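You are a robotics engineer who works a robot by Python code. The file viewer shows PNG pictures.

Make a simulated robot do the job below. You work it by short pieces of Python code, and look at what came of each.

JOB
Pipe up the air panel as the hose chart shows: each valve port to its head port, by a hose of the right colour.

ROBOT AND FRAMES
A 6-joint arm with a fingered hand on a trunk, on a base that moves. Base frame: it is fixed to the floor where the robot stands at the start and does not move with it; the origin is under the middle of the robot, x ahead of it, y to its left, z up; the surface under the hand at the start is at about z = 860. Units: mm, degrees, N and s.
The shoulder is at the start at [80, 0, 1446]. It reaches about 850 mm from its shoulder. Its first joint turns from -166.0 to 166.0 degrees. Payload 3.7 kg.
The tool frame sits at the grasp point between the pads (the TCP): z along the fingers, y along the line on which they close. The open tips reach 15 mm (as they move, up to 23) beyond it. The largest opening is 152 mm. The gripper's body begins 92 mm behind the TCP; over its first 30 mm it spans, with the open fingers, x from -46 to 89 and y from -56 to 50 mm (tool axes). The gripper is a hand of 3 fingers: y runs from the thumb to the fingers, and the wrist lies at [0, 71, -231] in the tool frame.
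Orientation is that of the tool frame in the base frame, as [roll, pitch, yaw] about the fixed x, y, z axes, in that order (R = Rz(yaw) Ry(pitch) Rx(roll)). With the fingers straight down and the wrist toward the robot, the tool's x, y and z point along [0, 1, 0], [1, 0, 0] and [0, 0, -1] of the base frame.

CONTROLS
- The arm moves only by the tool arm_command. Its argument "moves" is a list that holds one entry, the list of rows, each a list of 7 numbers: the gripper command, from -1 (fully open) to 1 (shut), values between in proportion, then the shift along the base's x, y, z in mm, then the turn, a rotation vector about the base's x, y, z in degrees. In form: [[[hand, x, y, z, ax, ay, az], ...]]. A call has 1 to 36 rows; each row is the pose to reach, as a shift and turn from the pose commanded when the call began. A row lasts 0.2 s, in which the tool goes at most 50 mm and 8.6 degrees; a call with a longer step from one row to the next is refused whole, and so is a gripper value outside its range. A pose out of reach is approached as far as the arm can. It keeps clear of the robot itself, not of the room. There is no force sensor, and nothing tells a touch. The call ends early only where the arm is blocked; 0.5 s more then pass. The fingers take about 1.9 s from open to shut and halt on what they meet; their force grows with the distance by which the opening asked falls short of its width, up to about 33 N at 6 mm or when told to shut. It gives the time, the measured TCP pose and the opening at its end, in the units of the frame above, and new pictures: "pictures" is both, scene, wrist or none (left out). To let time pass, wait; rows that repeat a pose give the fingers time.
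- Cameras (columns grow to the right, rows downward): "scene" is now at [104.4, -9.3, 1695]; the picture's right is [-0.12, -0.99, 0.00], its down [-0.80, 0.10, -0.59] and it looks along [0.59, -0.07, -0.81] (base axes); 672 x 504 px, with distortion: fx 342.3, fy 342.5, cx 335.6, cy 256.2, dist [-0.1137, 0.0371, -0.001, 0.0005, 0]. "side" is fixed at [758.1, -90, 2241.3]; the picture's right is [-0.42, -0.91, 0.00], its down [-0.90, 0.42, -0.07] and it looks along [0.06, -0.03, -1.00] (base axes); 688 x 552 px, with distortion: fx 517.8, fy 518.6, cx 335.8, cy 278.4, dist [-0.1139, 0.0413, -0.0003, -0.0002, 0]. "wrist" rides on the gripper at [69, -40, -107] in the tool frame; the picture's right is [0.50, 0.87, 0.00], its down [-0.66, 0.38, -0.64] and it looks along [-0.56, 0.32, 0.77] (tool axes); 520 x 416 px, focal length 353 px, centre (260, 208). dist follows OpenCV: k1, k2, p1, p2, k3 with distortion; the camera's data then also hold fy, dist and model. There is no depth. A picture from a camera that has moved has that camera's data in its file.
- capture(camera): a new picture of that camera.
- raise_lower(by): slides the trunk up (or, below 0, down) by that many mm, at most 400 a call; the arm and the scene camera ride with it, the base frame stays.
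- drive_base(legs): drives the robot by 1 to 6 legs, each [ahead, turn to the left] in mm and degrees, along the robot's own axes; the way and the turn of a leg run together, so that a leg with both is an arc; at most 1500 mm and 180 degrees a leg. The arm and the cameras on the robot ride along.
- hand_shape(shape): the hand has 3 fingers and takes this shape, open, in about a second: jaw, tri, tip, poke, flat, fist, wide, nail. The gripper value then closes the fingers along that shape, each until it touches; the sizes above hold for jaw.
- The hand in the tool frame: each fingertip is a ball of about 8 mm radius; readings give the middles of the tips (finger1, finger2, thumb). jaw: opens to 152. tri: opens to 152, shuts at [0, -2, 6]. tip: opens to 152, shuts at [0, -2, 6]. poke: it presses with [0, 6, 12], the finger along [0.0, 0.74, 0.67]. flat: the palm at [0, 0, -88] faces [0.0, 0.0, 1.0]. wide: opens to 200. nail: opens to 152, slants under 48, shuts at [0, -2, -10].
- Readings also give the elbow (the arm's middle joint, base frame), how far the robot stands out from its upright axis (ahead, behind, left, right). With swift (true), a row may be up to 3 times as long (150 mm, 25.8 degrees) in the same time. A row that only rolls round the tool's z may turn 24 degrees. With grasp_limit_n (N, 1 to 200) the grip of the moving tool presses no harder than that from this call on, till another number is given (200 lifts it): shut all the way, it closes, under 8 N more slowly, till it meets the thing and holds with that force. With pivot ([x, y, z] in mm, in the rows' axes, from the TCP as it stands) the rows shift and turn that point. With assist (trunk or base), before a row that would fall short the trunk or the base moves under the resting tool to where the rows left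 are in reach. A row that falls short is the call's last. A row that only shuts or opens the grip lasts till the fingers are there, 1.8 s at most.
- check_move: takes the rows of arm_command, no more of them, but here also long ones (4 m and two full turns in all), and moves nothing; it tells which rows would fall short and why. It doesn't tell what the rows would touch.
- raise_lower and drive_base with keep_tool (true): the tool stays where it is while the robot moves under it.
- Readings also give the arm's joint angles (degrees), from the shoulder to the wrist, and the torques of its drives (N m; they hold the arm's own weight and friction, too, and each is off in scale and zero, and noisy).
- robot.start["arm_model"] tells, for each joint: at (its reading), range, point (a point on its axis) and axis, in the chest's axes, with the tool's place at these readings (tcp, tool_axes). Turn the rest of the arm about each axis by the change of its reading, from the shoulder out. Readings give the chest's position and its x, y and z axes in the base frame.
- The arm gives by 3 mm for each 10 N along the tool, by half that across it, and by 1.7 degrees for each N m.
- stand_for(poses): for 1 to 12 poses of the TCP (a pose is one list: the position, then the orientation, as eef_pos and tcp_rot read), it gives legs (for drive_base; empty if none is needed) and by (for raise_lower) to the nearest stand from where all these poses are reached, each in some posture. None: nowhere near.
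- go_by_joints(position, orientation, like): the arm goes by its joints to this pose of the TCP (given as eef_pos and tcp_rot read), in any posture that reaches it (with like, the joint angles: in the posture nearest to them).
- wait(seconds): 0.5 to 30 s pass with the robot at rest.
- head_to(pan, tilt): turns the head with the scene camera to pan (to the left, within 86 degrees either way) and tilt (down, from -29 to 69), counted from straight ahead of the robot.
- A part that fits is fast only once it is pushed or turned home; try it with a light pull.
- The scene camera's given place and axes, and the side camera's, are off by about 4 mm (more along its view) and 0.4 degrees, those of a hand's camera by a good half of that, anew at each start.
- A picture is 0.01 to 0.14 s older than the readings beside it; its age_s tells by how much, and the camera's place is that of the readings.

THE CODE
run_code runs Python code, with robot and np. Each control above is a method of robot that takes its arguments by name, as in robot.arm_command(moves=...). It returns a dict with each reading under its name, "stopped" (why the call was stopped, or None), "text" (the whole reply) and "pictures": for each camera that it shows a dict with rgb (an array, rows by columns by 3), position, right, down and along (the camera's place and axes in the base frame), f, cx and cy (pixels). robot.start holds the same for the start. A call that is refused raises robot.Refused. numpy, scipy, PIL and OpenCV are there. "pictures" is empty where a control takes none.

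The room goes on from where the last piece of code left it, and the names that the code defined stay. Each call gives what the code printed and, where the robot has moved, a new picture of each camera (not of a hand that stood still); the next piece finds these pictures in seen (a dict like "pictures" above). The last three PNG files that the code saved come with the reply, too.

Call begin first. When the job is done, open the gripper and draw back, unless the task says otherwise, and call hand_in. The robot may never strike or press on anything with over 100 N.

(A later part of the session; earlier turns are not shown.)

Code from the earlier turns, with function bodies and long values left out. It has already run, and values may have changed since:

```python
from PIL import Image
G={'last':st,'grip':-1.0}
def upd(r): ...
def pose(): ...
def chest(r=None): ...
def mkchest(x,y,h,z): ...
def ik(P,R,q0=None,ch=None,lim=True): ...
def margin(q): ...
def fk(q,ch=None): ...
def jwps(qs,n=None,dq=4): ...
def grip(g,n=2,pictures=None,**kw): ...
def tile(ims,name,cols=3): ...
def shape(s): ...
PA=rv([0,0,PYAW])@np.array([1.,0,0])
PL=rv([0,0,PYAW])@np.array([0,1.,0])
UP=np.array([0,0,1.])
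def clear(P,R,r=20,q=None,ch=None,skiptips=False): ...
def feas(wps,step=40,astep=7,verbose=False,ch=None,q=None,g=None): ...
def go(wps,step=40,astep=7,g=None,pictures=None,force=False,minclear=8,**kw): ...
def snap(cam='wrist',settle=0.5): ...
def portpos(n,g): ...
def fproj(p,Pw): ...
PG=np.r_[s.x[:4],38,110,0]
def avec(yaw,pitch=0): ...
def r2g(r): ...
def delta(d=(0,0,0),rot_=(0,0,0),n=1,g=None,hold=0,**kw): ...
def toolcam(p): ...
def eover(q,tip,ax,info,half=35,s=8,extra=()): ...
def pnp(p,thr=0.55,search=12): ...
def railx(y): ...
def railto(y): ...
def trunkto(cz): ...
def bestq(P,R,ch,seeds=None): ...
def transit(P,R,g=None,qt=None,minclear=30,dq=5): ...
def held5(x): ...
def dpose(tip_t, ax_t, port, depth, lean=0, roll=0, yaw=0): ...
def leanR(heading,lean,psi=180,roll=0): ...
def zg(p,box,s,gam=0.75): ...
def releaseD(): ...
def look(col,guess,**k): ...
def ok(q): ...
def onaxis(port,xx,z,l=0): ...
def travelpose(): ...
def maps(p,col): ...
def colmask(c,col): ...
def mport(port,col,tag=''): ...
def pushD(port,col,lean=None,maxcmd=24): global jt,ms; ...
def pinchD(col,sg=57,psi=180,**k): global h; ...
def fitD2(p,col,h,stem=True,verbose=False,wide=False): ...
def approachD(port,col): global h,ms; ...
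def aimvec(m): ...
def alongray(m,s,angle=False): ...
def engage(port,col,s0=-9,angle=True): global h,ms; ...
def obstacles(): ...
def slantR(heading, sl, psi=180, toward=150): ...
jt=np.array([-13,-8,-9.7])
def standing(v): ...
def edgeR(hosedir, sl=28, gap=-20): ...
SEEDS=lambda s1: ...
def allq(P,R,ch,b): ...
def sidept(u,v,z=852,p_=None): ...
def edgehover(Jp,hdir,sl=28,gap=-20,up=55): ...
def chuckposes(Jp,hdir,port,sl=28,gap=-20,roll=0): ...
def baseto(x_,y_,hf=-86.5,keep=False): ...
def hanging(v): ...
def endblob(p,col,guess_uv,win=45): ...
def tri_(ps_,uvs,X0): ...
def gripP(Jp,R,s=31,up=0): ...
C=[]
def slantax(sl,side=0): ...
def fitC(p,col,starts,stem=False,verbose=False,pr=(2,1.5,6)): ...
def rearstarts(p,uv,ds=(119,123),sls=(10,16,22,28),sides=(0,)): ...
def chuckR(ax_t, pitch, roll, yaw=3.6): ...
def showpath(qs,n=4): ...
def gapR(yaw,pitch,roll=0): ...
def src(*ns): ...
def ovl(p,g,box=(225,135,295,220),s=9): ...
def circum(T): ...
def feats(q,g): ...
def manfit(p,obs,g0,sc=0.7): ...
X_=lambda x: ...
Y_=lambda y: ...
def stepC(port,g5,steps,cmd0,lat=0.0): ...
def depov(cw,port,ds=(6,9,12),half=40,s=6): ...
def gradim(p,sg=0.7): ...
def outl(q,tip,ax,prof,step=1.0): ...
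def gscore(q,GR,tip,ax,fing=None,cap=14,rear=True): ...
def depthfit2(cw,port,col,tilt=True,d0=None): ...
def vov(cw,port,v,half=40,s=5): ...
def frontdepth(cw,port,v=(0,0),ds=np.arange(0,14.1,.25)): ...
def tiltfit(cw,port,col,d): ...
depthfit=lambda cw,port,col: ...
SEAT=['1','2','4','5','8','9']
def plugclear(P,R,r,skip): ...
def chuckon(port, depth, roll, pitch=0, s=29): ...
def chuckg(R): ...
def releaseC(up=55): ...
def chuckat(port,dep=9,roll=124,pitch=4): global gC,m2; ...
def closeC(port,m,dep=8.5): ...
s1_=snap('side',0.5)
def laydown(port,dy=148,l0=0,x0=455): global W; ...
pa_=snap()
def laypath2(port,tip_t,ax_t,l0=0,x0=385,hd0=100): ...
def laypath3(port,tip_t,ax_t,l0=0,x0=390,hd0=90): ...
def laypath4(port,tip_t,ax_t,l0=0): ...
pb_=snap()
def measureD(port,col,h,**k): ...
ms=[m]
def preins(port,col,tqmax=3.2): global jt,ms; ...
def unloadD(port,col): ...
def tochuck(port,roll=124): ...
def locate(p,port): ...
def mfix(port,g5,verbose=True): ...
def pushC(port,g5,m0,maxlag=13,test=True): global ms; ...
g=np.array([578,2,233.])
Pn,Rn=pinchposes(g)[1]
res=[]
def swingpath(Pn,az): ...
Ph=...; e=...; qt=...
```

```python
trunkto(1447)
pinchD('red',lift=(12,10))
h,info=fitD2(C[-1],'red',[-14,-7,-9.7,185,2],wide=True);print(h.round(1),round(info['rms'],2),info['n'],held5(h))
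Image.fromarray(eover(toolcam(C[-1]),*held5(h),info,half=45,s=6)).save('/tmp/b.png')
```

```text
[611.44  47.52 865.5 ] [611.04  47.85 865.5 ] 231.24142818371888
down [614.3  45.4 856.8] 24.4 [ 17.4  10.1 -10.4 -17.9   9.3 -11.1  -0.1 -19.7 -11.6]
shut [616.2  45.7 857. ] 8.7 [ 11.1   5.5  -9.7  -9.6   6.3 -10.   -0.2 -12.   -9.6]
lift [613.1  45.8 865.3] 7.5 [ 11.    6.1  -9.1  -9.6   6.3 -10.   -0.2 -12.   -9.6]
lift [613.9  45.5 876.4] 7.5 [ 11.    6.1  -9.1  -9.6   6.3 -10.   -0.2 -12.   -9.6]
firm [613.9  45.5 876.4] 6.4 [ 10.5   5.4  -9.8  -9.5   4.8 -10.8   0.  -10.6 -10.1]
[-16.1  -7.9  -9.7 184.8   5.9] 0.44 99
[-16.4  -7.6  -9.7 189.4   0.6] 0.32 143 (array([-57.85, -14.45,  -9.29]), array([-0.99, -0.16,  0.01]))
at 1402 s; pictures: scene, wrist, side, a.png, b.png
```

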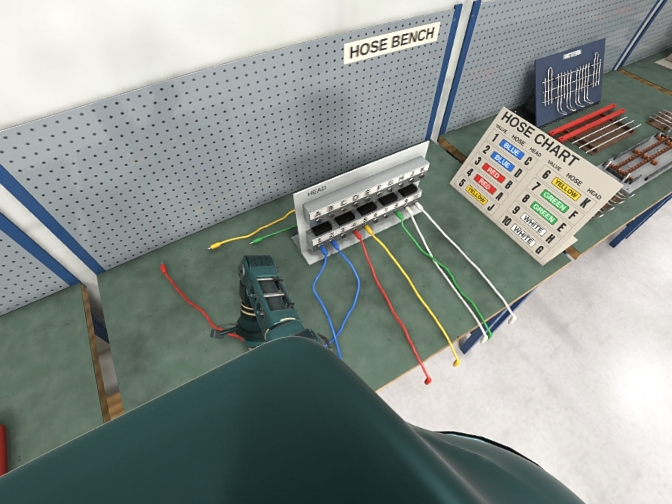

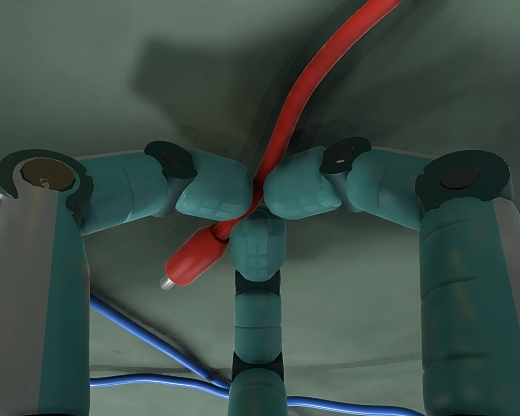

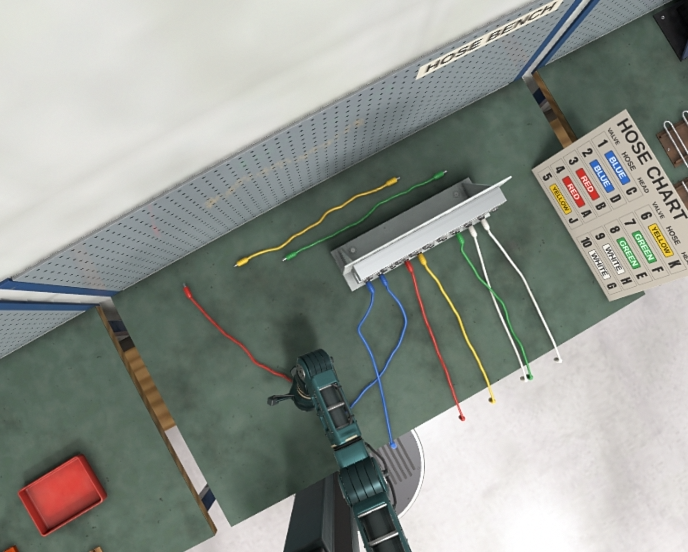

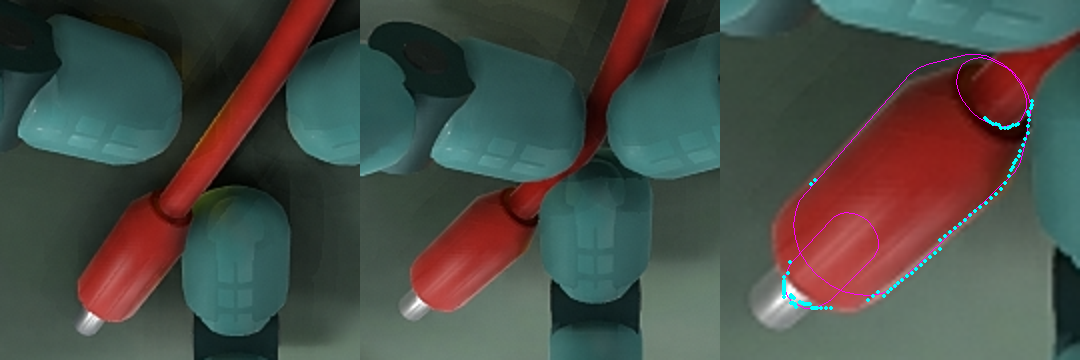

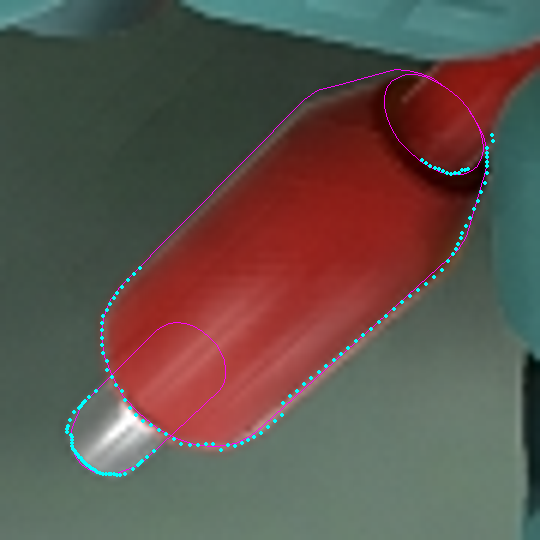

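```python
trunkto(1475);P_=pose()[0];b=G['last']['robot x, y, heading'];sh=np.array([b[0],b[1],0])+avec(b[2])*80;az=np.degrees(np.arctan2(P_[1]-sh[1],P_[0]-sh[0]));print(az,P_)
Pb=np.r_[P_[:2],857.]-avec(az)*13
Wt=swingpath(Pb,az);Wt[0]=(Wt[0][0]+[0,0,3],Wt[0][1]);Wt[1]=(Wt[1][0],leanR(az+280,8));Wt[2]=(Wt[2][0],leanR(az+310,21))
print(feas(Wt,15,5))
go(Wt[:4],step=15,astep=5);pa_=snap();s1_=snap('side',0)
go(Wt[4:],step=20,astep=5);pb_=snap()
Image.fromarray(np.hstack([pa_['rgb'],pb_['rgb']])).save('/tmp/a.png')
Image.fromarray(zg(s1_,(150,230,450,480),2)).save('/tmp/b.png')
```

```text
5.575497100318943 [614.2  46.  903.9]
{'margin': 0.0, 'err': 6.6, 'maxjump': 5.6, 'q': array([-113.59,   15.66,    0.  ,  137.55,  -58.6 ,  -76.92,  -68.65]), 'clear': (36.0, 'table', 'f1tip')}
Traceback (most recent call last):
  File "code261", line 5, in <module>
    go(Wt[:4],step=15,astep=5);pa_=snap();s1_=snap('side',0)
    ~~^^^^^^^^^^^^^^^^^^^^^^^^
  File "code32", line 48, in go
    raise Exception('infeasible %s'%f)
Exception: infeasible {'margin': 0.0, 'err': 6.6, 'maxjump': 5.6, 'q': array([-116.41,   21.95,    0.  ,   78.56,  -53.38, -112.53,  -36.38]), 'clear': (36.0, 'table', 'f1tip')}
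at 1403 s; pictures: scene, wrist, side
```

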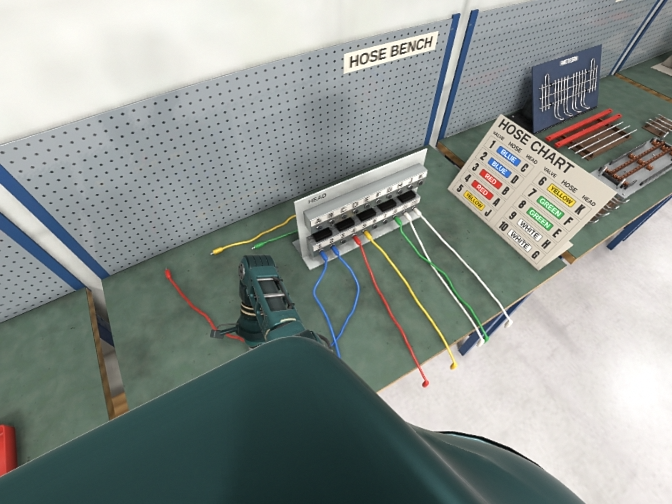

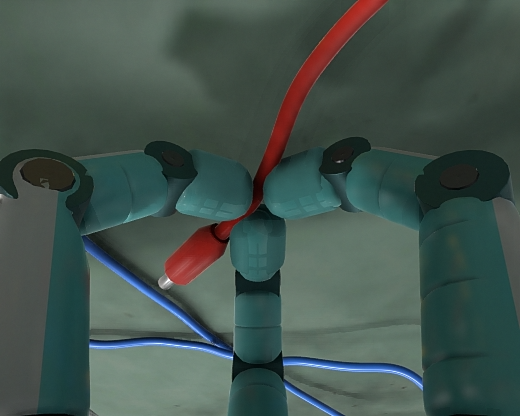

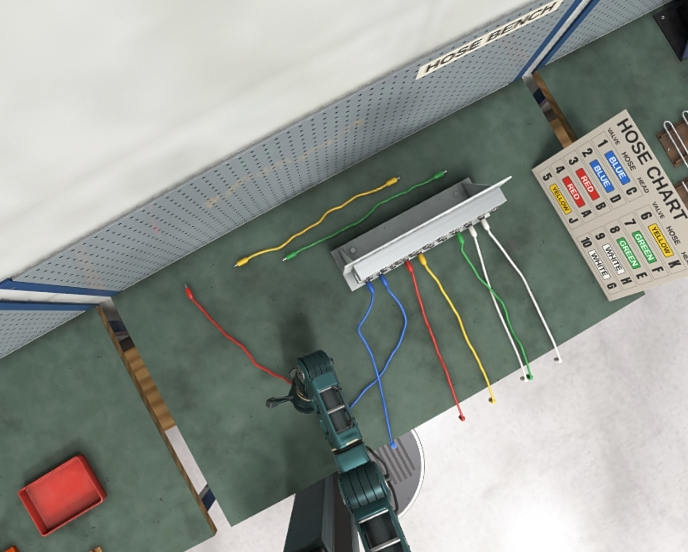

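```python
qs=[];q=np.array(G['last']['joint angles'])
for P_,R_ in Wt:
    q,e=ik(P_,R_,q);q=q.copy();q[5]=max(q[5],-112.5);qs.append(q);print(q.round(),round(e,1),fk(q)[0].round(),P_.round())
w=jwps(qs[:4],dq=3);print(feas(w,15,5))
go(w,step=15,astep=5);pa_=snap();s1_=snap('side',0)
go(jwps(qs[4:],dq=3),step=20,astep=5);pb_=snap()
Image.fromarray(np.hstack([pa_['rgb'],pb_['rgb']])).save('/tmp/a.png')
Image.fromarray(zg(s1_,(150,230,450,480),2)).save('/tmp/b.png')
```

```text
[ -91.   39.    0.   35.   13. -112.   19.] 0.0 [604.  55. 893.] [604.  55. 893.]
[-100.   39.    0.   36.   -8. -112.    0.] 0.4 [614.  73. 899.] [604.  70. 902.]
[-110.   32.    0.   52.  -33. -112.  -20.] 0.0 [636.  86. 924.] [628.  82. 925.]
[-116.   22.    0.   79.  -53. -112.  -36.] 0.0 [ 652.   90. 1000.] [ 652.   90. 1000.]
[-121.   17.    0.  100.  -67. -109.  -47.] 0.0 [ 656.  100. 1100.] [ 656.  100. 1100.]
[-124.   15.    0.  115.  -77. -103.  -54.] 0.0 [ 656.  100. 1200.] [ 656.  100. 1200.]
[-123.   15.    0.  127.  -77.  -92.  -60.] 0.0 [ 661.  101. 1290.] [ 661.  101. 1290.]
[-114.   16.    0.  138.  -59.  -77.  -69.] 0.0 [ 676.  102. 1365.] [ 676.  102. 1365.]
{'margin': 2.5, 'err': 0.0, 'maxjump': 3.0, 'q': array([-116.41,   21.95,    0.  ,   78.56,  -53.38, -112.5 ,  -36.38]), 'clear': (35.8, 'table', 'thtip')}
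at 1417 s; pictures: scene, wrist, side, a.png, b.png
```

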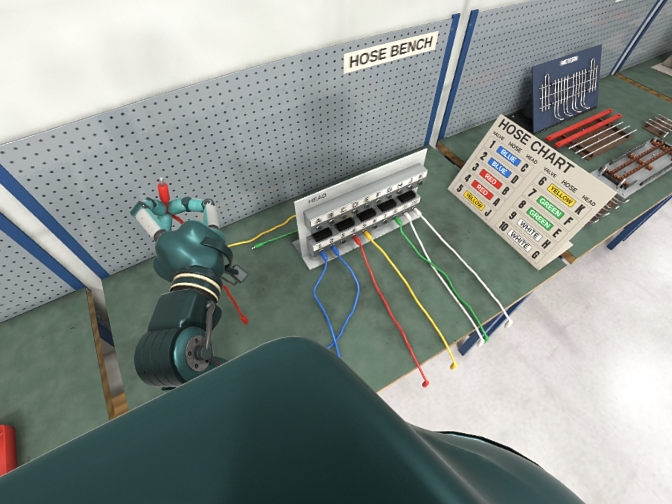

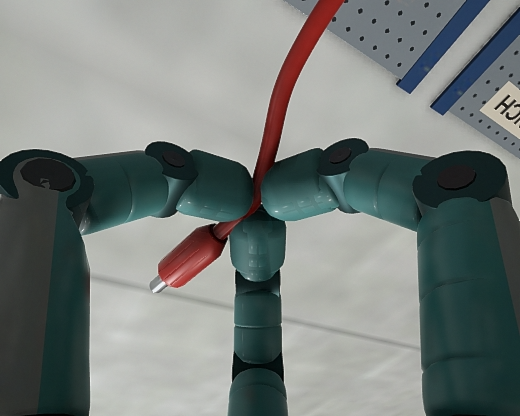

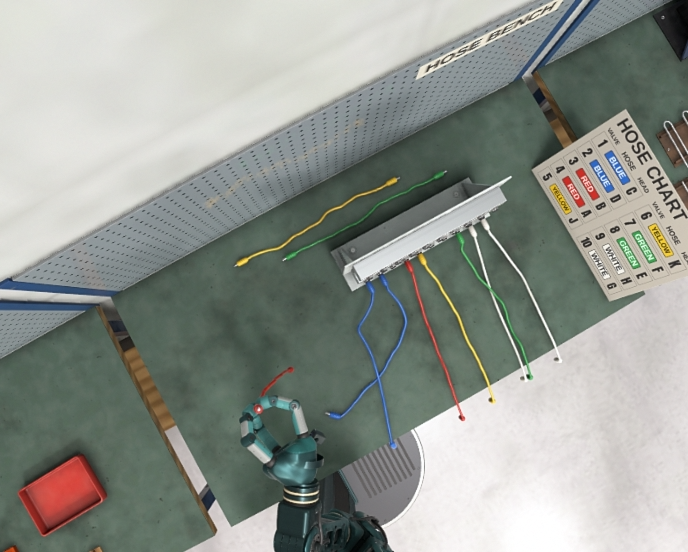

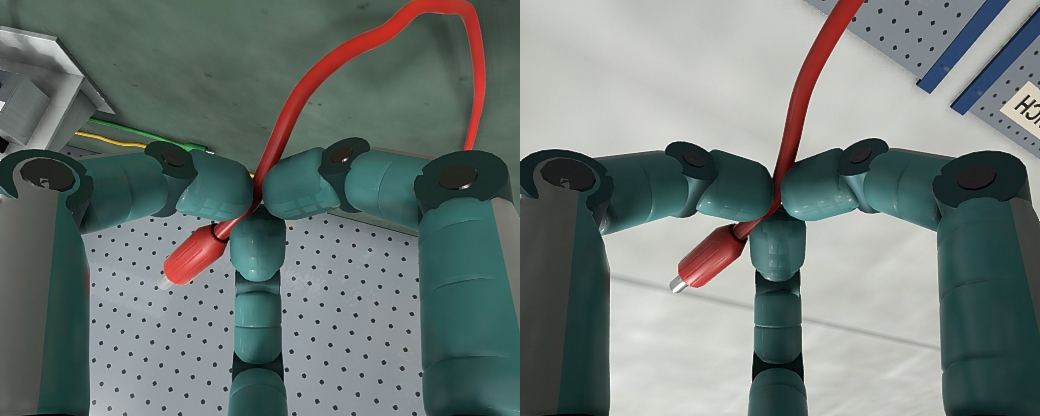

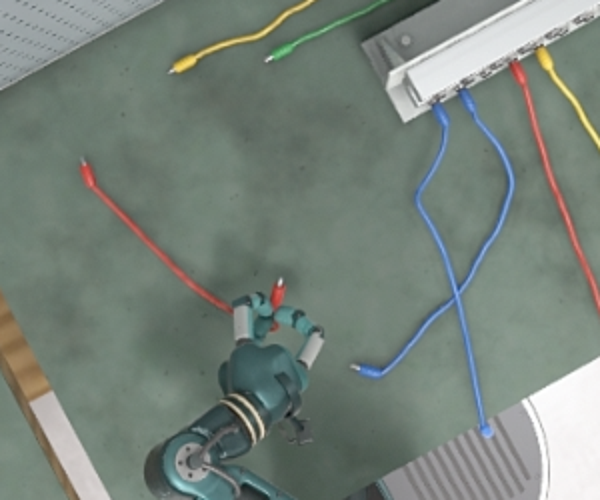

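```python
def hangout(port,l0,x0=378,dyb=195):
    bx,by,_=G['last']['robot x, y, heading'];X=onaxis(port,x0,1350,l0)
    go([([bx+430,by-70,1365],leanR(65,90))],step=25,astep=6)
    railto(X[1]+dyb);bx,by,_=G['last']['robot x, y, heading'];X=onaxis(port,bx+163,1350,l0)
    Wh=[(onaxis(port,bx+300,1360,l0),leanR(70,90)),(X,leanR(68,90))];print(feas(Wh,20,5));go(Wh,step=18,astep=5)
    ps=snap('side',1.5);print(pose()[0],G['last']['robot x, y, heading'])
    u,v=fproj(ps,np.array([[X[0],X[1],900.]]))[0].astype(int);Image.fromarray(zg(ps,(u-100,v-100,u+100,v+100),4)).save('a.png')
hangout('3',60)
```

```text
{'margin': 9.0, 'err': 0.0, 'maxjump': 3.8, 'q': array([   3.71,   16.38,    0.  ,  127.97,  113.79, -106.02, -122.02]), 'clear': (241.4, 'table', 'elbow')}
[ 347.1 -244.6 1348.7] [188.5, -41.7, -86.8]
at 1429 s; pictures: scene, wrist, side, a.png
```

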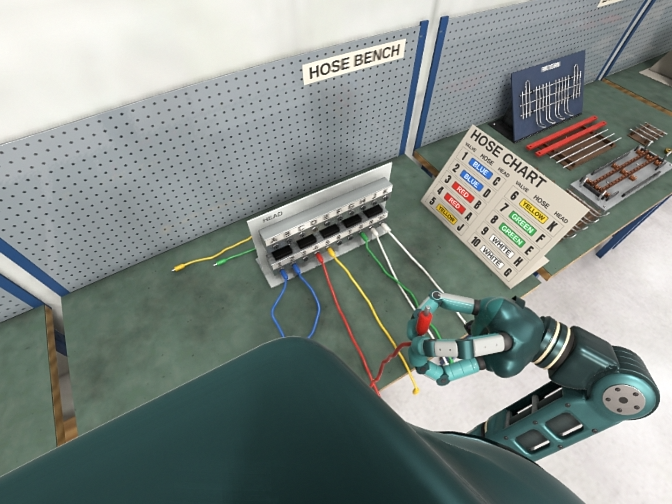

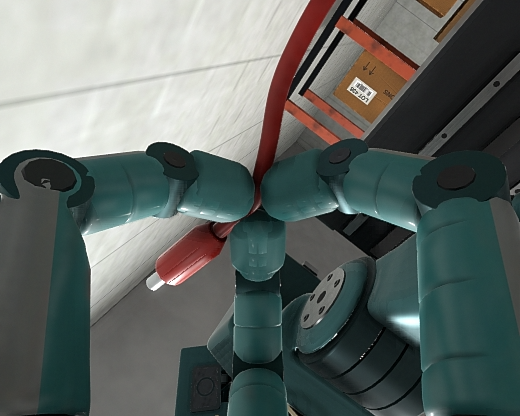

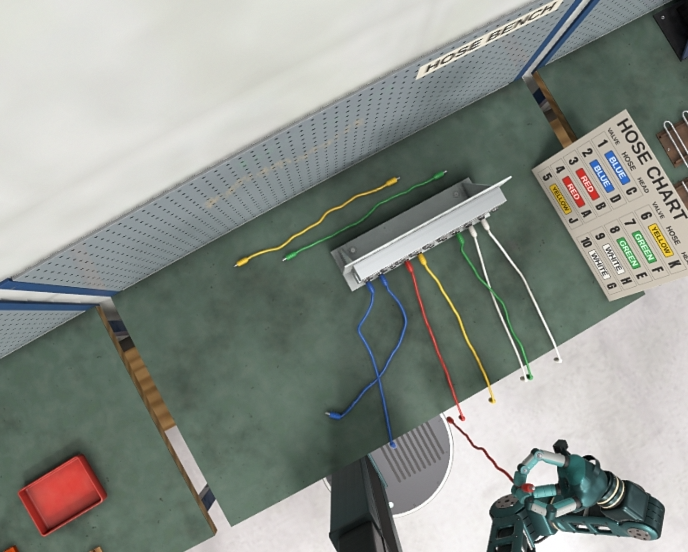

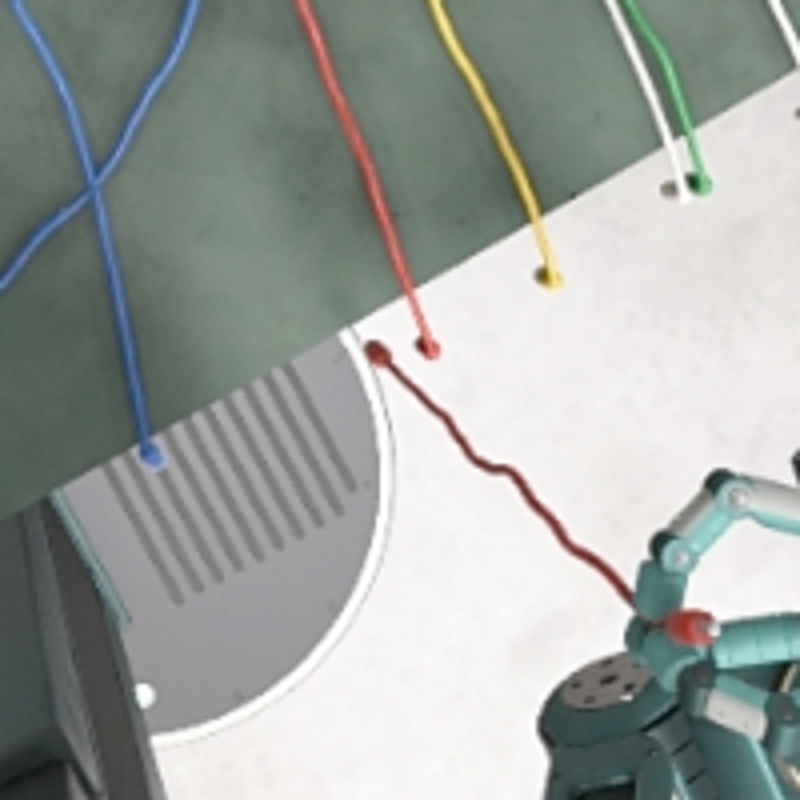

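```python
print(sidept(449,419,z=925))
railto(G['last']['robot x, y, heading'][1]+45)
Wn=[(pose()[0]+[-15,-5,0],leanR(62,90))];print(feas(Wn,10,4));go(Wn,step=6,astep=3);upd(robot.wait(seconds=1));trunkto(1395);ps=snap('side',0.8)
Image.fromarray(zg(ps,(360,330,560,530),4)).save('/tmp/a.png')
tip_t,ax_t=held5(np.r_[h[:4],1.])
def laypath4(port,tip_t,ax_t,l0=0):
    Pd,Rd=dpose(tip_t,ax_t,port,-50,0);o=portpos(port,PG)[0]-812
    return [(onaxis(port,440+o,1225,l0),leanR(62,88)),(onaxis(port,520+o,1200,l0*.85),leanR(52,80)),(onaxis(port,600+o,1160,l0*.6),leanR(38,68)),(onaxis(port,680+o,1090,l0*.3),leanR(15,50)),(onaxis(port,705+o,1035),leanR(6,37)),(onaxis(port,705+o,985),leanR(4,25)),(Pd+[0,0,8],Rd)]
W=laypath4('3',tip_t,ax_t,100);print(feas(W,20,5))
```

```text
[ 391.46 -236.41  925.  ]
{'margin': 7.9, 'err': 0.0, 'maxjump': 2.3, 'q': array([   8.  ,   16.2 ,    0.  ,  128.18,  115.61, -107.13, -121.5 ]), 'clear': (294.1, 'table', 'elbow')}
{'margin': 8.6, 'err': 0.0, 'maxjump': 8.6, 'q': array([ -75.14,   35.4 ,    0.  ,   64.13,  -34.85,  -79.23, -117.61]), 'clear': (62.5, 'table', 'f1tip')}
at 1437 s; pictures: scene, wrist, side, a.png
```

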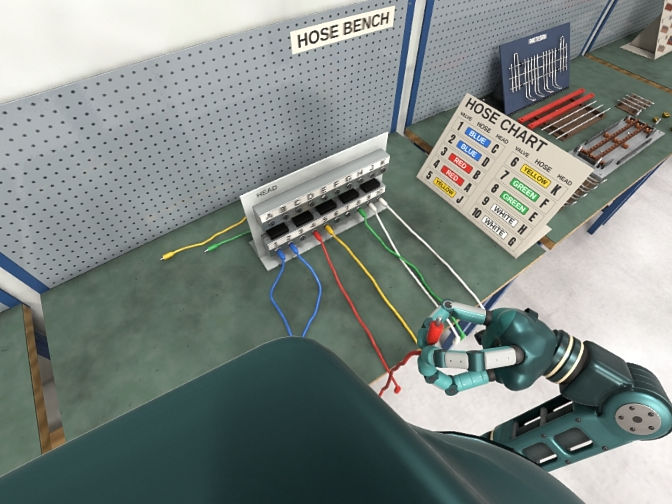

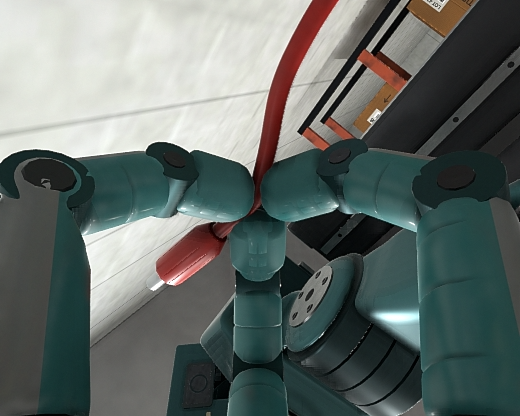

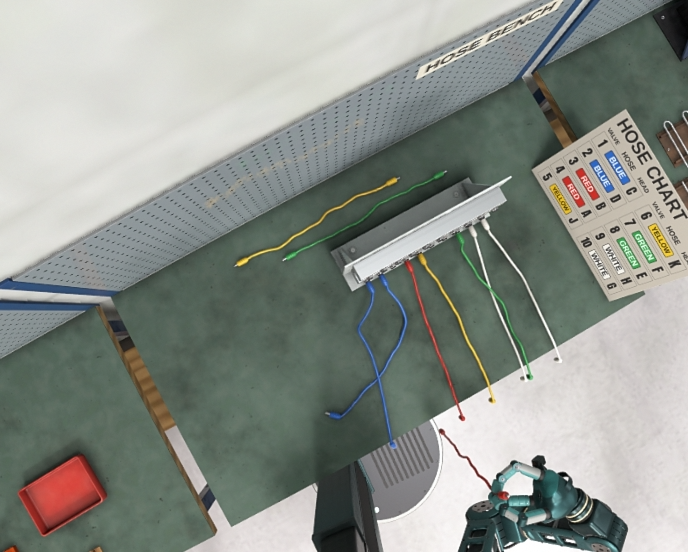

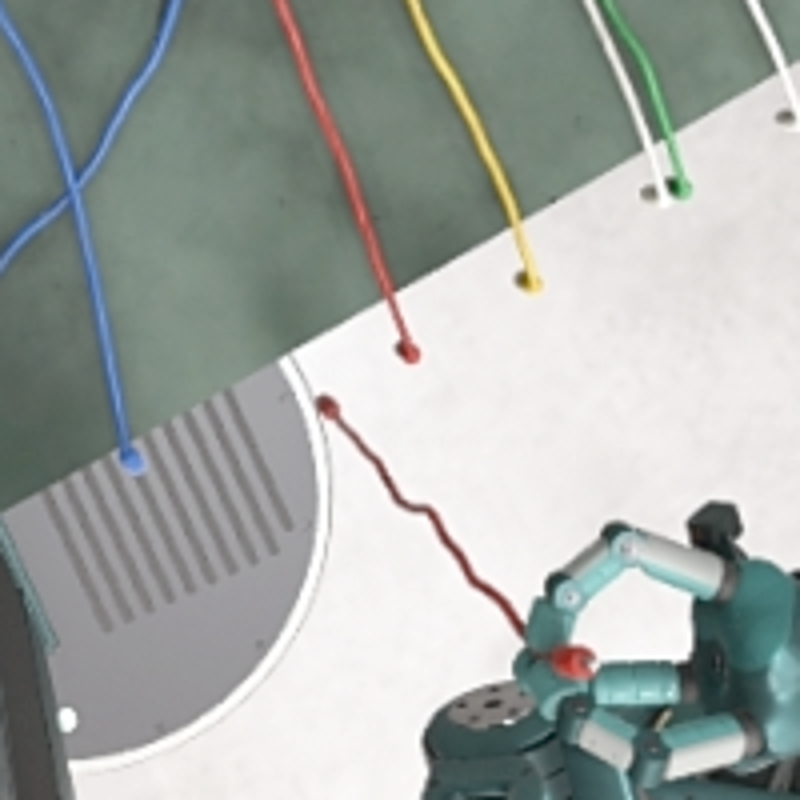

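```python
go(W,step=18,astep=4.5)
pb_=snap();h,info=fitD2(pb_,'red',h,wide=True);print(h.round(1),round(info['rms'],2),info['n'])
Image.fromarray(eover(toolcam(pb_),*held5(h),info,half=45,s=6)).save('/tmp/b.png')
```

```text
[-16.   -8.4  -9.7 196.6  -1.3] 0.37 137
at 1446 s; pictures: scene, wrist, side, b.png
```

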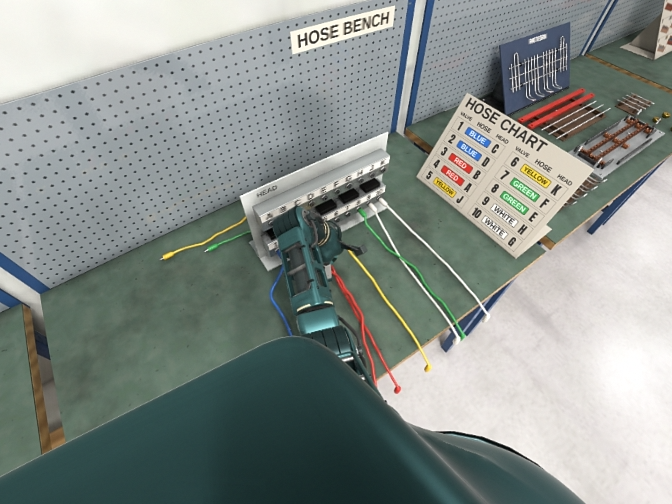

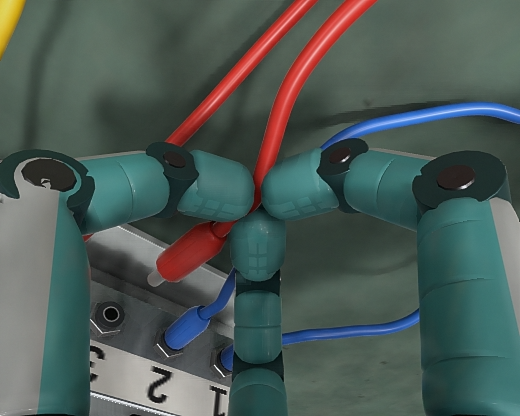

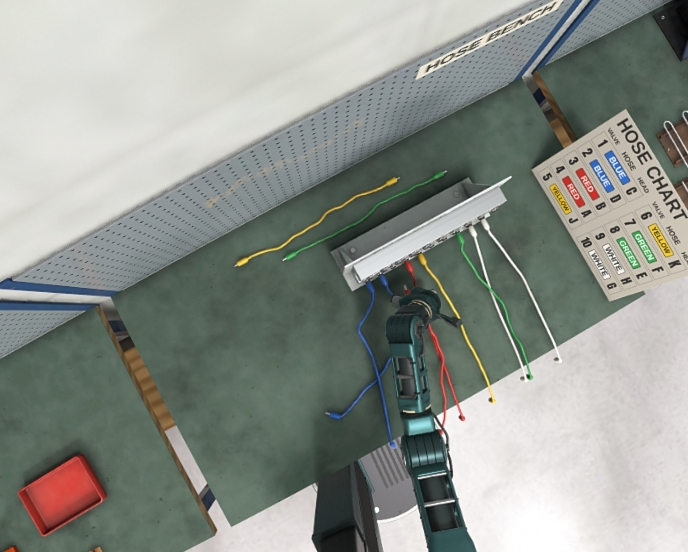

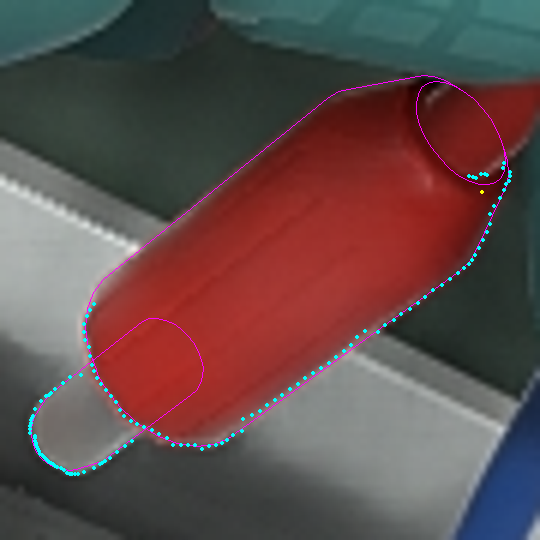

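```python
approachD('3','red');print(clear(*pose(),10))
print([(n,frontdepth(G['ref'],n)) for n in ('1','2','4')])
Image.fromarray(np.hstack([vov(G['ref'],n,[12,0,0]) for n in ('2','1')])).save('/tmp/b.png')
```

```text
dlu [-52.9  -2.   10.5] s -47.6 perp [-16.7   9.3 -16.9] ang [-7.   2.9] h  sh [0. 0.] ['3'] [-1.2  3.5  0.5] tq6 0.67
 dlu [-22.5  -0.9   0.1] s -16.9 perp [-10.5   4.4  -9.7] ang [-0.2  2.2] h  sh [0. 0.] ['3'] [-1.1  3.6  1.3] tq6 0.66
 dlu [-11.1  -6.7  10. ] s -16.3 perp [ 0.9 -1.   0.5] ang [-1.8  2.6] h [-15.4  -8.5  -9.7 198.2  -1.8] sh [0. 0.] 0.96 [-1.2  2.9  1. ] tq6 0.63
 dlu [-6.1 -2.8  6.8] s -9.4 perp [0.6 0.8 1.3] ang [1. 4.] h [-15.2  -8.6  -9.7 197.1  -3.2] sh [0. 0.] 0.94 [-1.1  2.8  0.5] tq6 0.74
 dlu [-2.9 -1.   2.6] s -4.0 perp [-0.   0.4  0.3] ang [1.  4.1] h  sh [0.1 0.1] 0.96 [-1.2  3.5 -0.8] tq6 0.81
 dlu [-2.9 -1.9  2.5] s -4.3 perp [ 0.2 -0.3  0. ] ang [0.9 4.2] h  sh [0.  0.1] 0.93 [-1.2  2.8  1.1] tq6 0.73
 dlu [-1.4 -0.3  1.3] s -1.9 perp [-0.   0.4  0.3] ang [1.  4.1] h  sh [0.  0.4] 0.93 [-1.1  2.3  1.1] tq6 1.18
(12.9, 'headfit', 'palm')
[('1', (0.0, 3.7)), ('2', (12.0, 58.0)), ('4', (2.75, 0.1))]
at 1456 s; pictures: scene, wrist, side, a.png, b.png
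```

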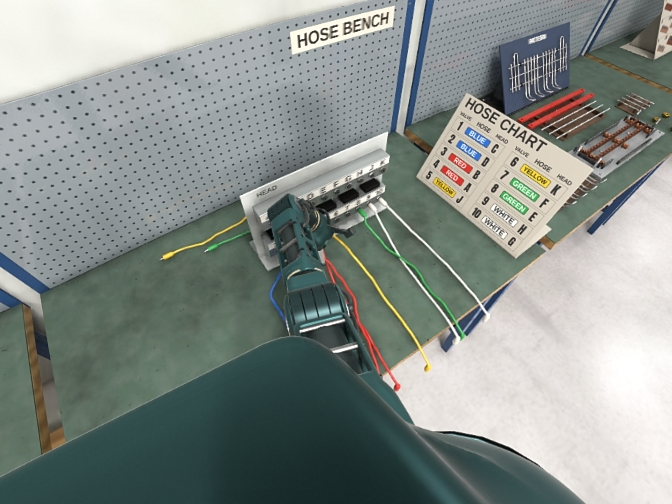

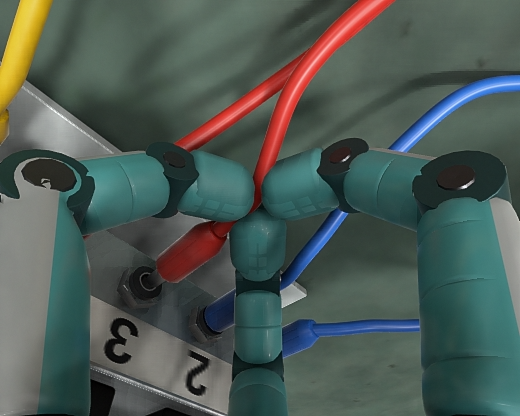

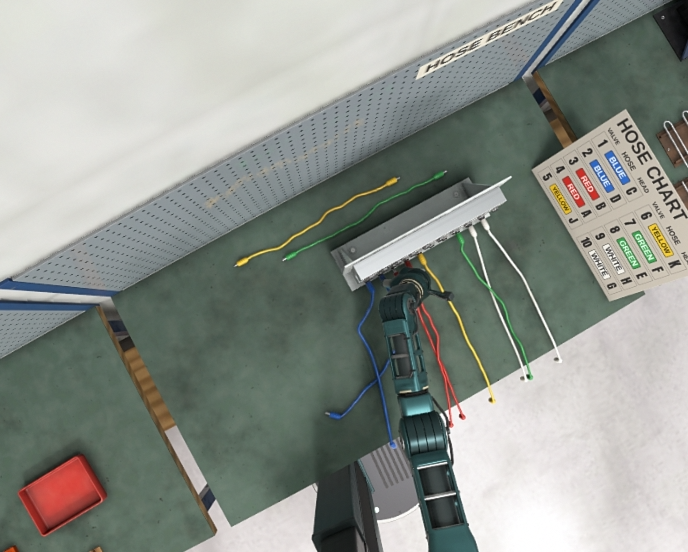

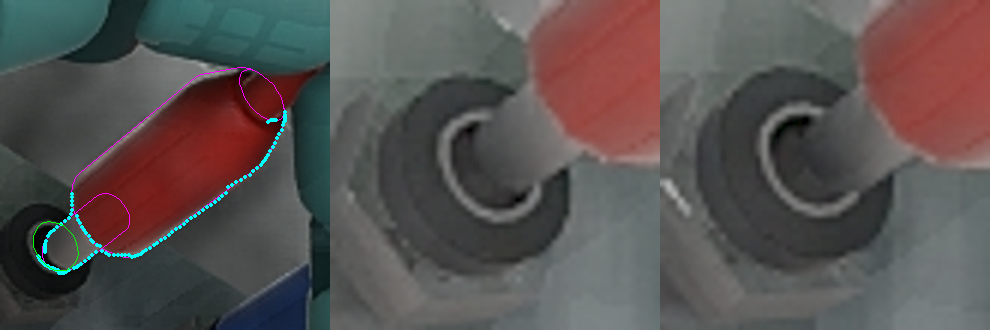

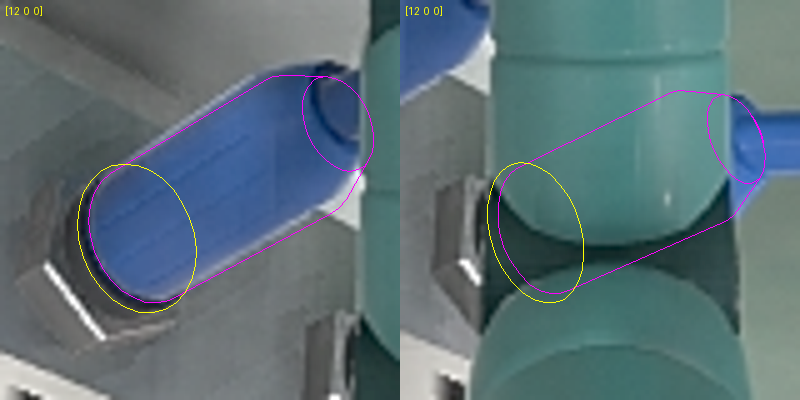

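```python
def preins(port,col,tq0,tqmax=1.9):
    global ms,jt
    G['tqb']=tq0;jt=h[:3].copy();grip(1,2,grasp_limit_n=22);ms=[mport(port,col)];cmd=0
    while cmd<20:
        e=ms[-1]['e'];gn=0.3 if ms[-1]['dep']<2 else 0.6;lat=-(PL*np.clip(e[1]*gn,-1.5,1.5)+UP*np.clip(e[2]*gn,-1.5,1.5))
        st=2.0;dl=0
        if clear(pose()[0]+PA*st,pose()[1],10)[0]<6: dl=1.5
        delta(PA*st+lat,-PL*dl,n=2,pivot=list(map(float,pose()[1]@jt)));cmd+=st
        ms.append(mport(port,col,tag='cmd %.1f'%cmd));d_=ms[-1]['dep'];tq=ms[-1]['tq']-tq0
        if d_>11.4 or (d_>=8 and ms[-2]['dep']>=7.5 and cmd>7) or tq>tqmax or abs(ms[-1]['e'][1:]).max()>6: break
    sel=ms[:1]+ms[-5:];tile([vov(k['cw'],port,[k['dep'],0,0],s=4) for k in sel],'a.png',3);return ms[-1]['dep'],tq
def unloadD(port,col):
    for k in range(6):
        tq=G['last']['joint torques'][5]-G['tqb']
        if tq<0.6: break
        delta(-PA*min(6,max(2,(tq-0.35)*4.5)),n=2);m=mport(port,col,tag='unload')
    releaseD()
print(preins('3','red',0.7))
```

```text
depth 10.75 hand [-1.  -0.7 -1.7] trk 0.92 clr 12.8 tq [3.49, -0.05, 1.09, 0.38] 5.2
cmd 2.0 depth 10.75 hand [-0.7 -0.8 -2. ] trk 0.93 clr 11.9 tq [4.97, 0.06, 1.66, 0.57] 4.9
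cmd 4.0 depth 3.75 hand [ 2.1  0.1 -0.2] trk 0.93 clr 9.4 tq [4.19, -0.02, 1.45, 0.46] 4.8
cmd 6.0 depth 5.0 hand [ 3.7 -0.   0.4] trk 0.92 clr 6.9 tq [4.61, -0.01, 1.64, 0.55] 4.6
cmd 8.0 depth 5.25 hand [ 4.5 -0.4 -0. ] trk 0.91 clr 9.5 tq [4.23, 0.1, 2.06, 0.65] 4.6
cmd 10.0 depth 7.5 hand [ 7.3 -0.4 -0.2] trk 0.93 clr 7.9 tq [5.02, 0.25, 2.16, 0.75] 4.6
cmd 12.0 depth 7.75 hand [ 7.6 -0.7  0.2] trk 0.93 clr 8.7 tq [4.22, 0.27, 2.38, 0.77] 4.7
cmd 14.0 depth 8.5 hand [ 9.7 -0.2 -0.7] trk 0.93 clr 8.8 tq [5.28, 0.52, 2.73, 0.91] 4.6
(8.5, 2.0300000000000002)
at 1466 s; pictures: scene, wrist, side, a.png
```

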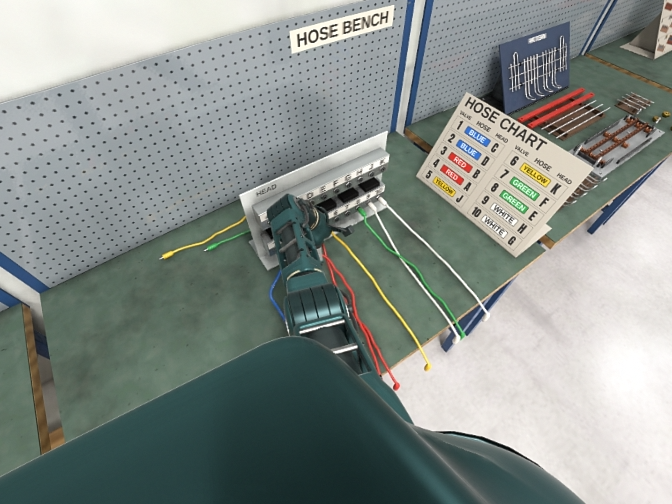

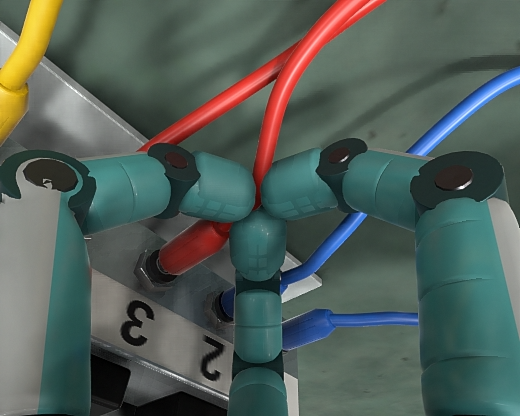

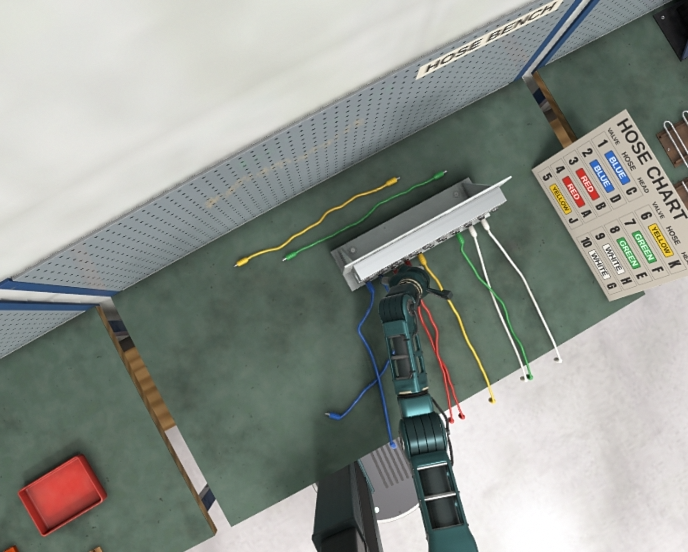

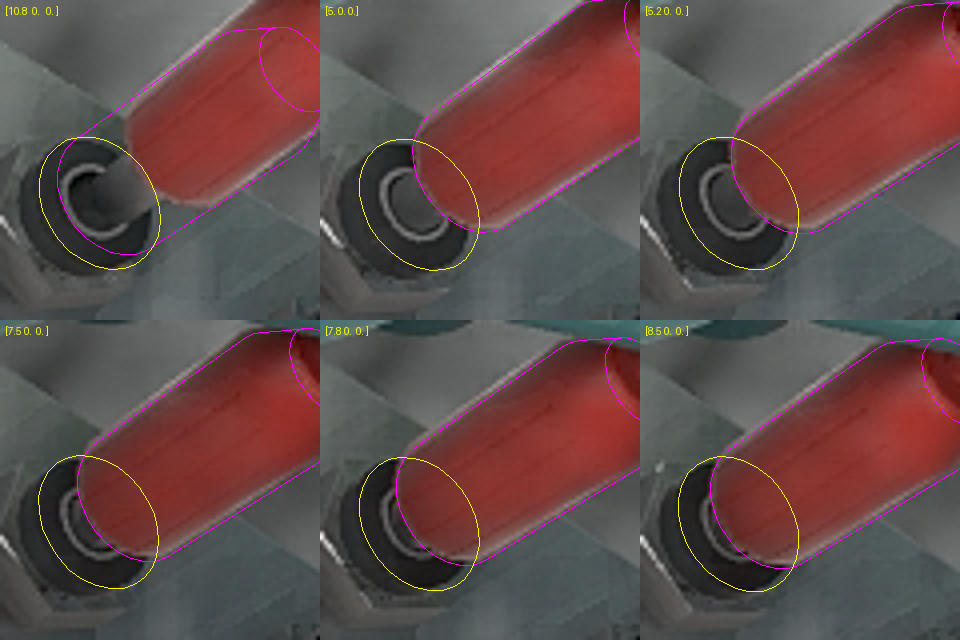

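```python
def pushmore(port,col,n=4):
    global ms
    ms=ms[-1:]
    for k in range(n):
        e=ms[-1]['e'];lat=-(PL*np.clip(e[1]*.4,-1,1)+UP*np.clip((e[2]+0.7)*.4,-1,1));dl=1.5 if clear(pose()[0]+PA*2.5,pose()[1],10)[0]<6 else 0
        delta(PA*2.5+lat,-PL*dl,n=2,pivot=list(map(float,pose()[1]@jt)));ms.append(mport(port,col,tag='more'))
        if ms[-1]['dep']>11.4 or ms[-1]['e'][0]-ms[-1]['dep']>4.5: break
    tile([vov(k['cw'],port,[k['dep'],0,0],s=4) for k in ms],'a.png',3);return ms[-1]['dep']
print(pushmore('3','red'))
```

```text
more depth 9.0 hand [ 9.9 -0.9 -0.4] trk 0.92 clr 8.0 tq [5.31, 0.86, 3.04, 1.15] 4.5
more depth 10.25 hand [12.  -1.2 -0.5] trk 0.93 clr 7.3 tq [5.75, 1.03, 3.52, 1.24] 4.3
more depth 10.0 hand [14.9  0.1 -1.3] trk 0.94 clr 8.6 tq [5.71, 0.92, 3.67, 1.29] 3.4
10.0
at 1469 s; pictures: scene, wrist, side, a.png
```

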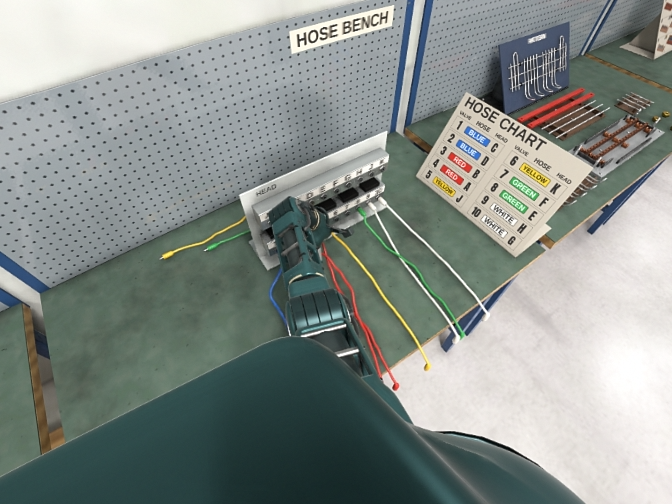

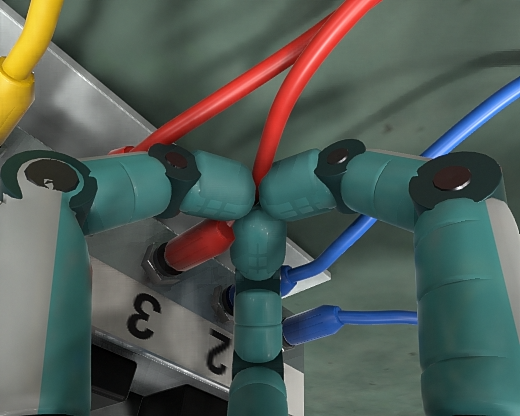

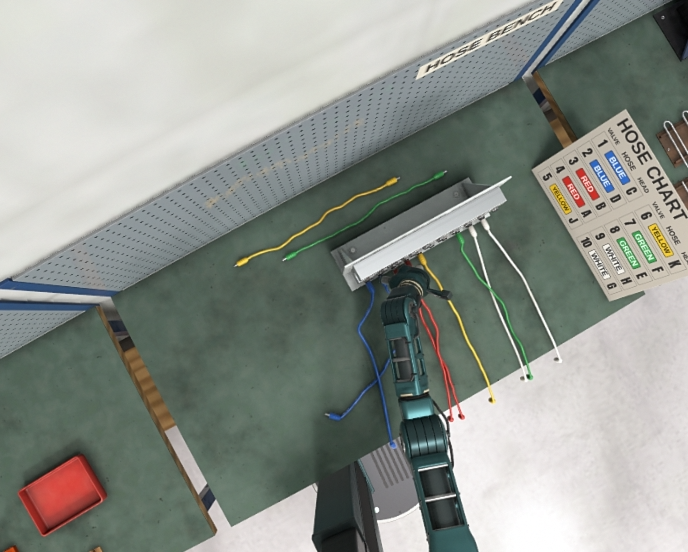

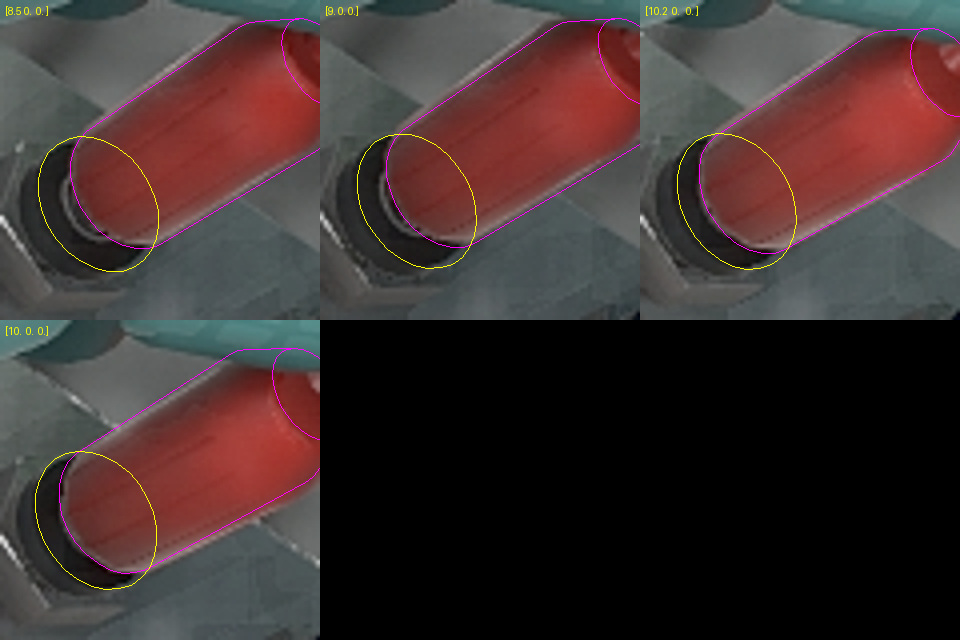

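```python
unloadD('3','red');SEAT.append('3')
def tochuck(port,roll=124,dy=140):
    delta(-PA*70+UP*50,n=3);shape('jaw');grip(r2g(26),2)
    if abs(G['last']['robot x, y, heading'][1]-portpos(port,PG)[1]-dy)>60: railto(portpos(port,PG)[1]+dy)
    Pc,Rc=chuckon(port,8.5,roll,4);Pp=Pc-PA*60+UP*70
    qt=bestq(Pp,Rc,chest(),seeds=[[-65,10,0,70,74,-59,-28]]);transit(Pp,Rc,qt=qt)
    pa_=snap();cw,names,d_,rms=pnp(pa_);print(names,d_.round(1),rms);G['ref']=None
    if len(names)>=2: G['off']=d_[:3].copy();G['ref']=cw;G['fmask']=None
    return chuckat(port,8.5,roll)
m=tochuck('3')
tile([vov(m['cw'],n,[frontdepth(m['cw'],n)[0],0,0]) for n in ('2','3','4')],'a.png',3)
```

```text
unload depth 10.25 hand [11.7 -0.4 -0.1] trk 0.89 clr 12.6 tq [4.3, 0.73, 2.08, 0.8] 3.2
unload depth 10.0 hand [ 9.7  1.1 -0. ] trk 0.95 clr 12.4 tq [3.75, 0.21, 1.36, 0.42] 3.2
unload depth 9.5 hand [ 8.3  1.  -0.1] trk 0.92 clr 13.5 tq [3.57, 0.07, 0.88, 0.31] 3.2
['7', 'C', 'D'] [-0.8 -0.4 -0.3  0.  -0.1  0. ] 0.019740224084828527
d,l,u [-32.8   0.2  54.9] ang [-0.2 -0.2] ['6', '7', 'C', 'D'] off [-0.2 -1.2 -0.9  0.1 -0.1  0. ] tq [-0.84, 7.08, 0.84, 3.78]
d,l,u [-18.7  -0.3   0.8] ang [-0.3  0.5] ['6', '7'] off [ 0.2  0.3 -1.1  0.1  0.  -0. ] tq [-0.32, 5.22, 1.23, 2.0]
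front (8.25, 45.4)
at 1495 s; pictures: scene, wrist, side, a.png
```

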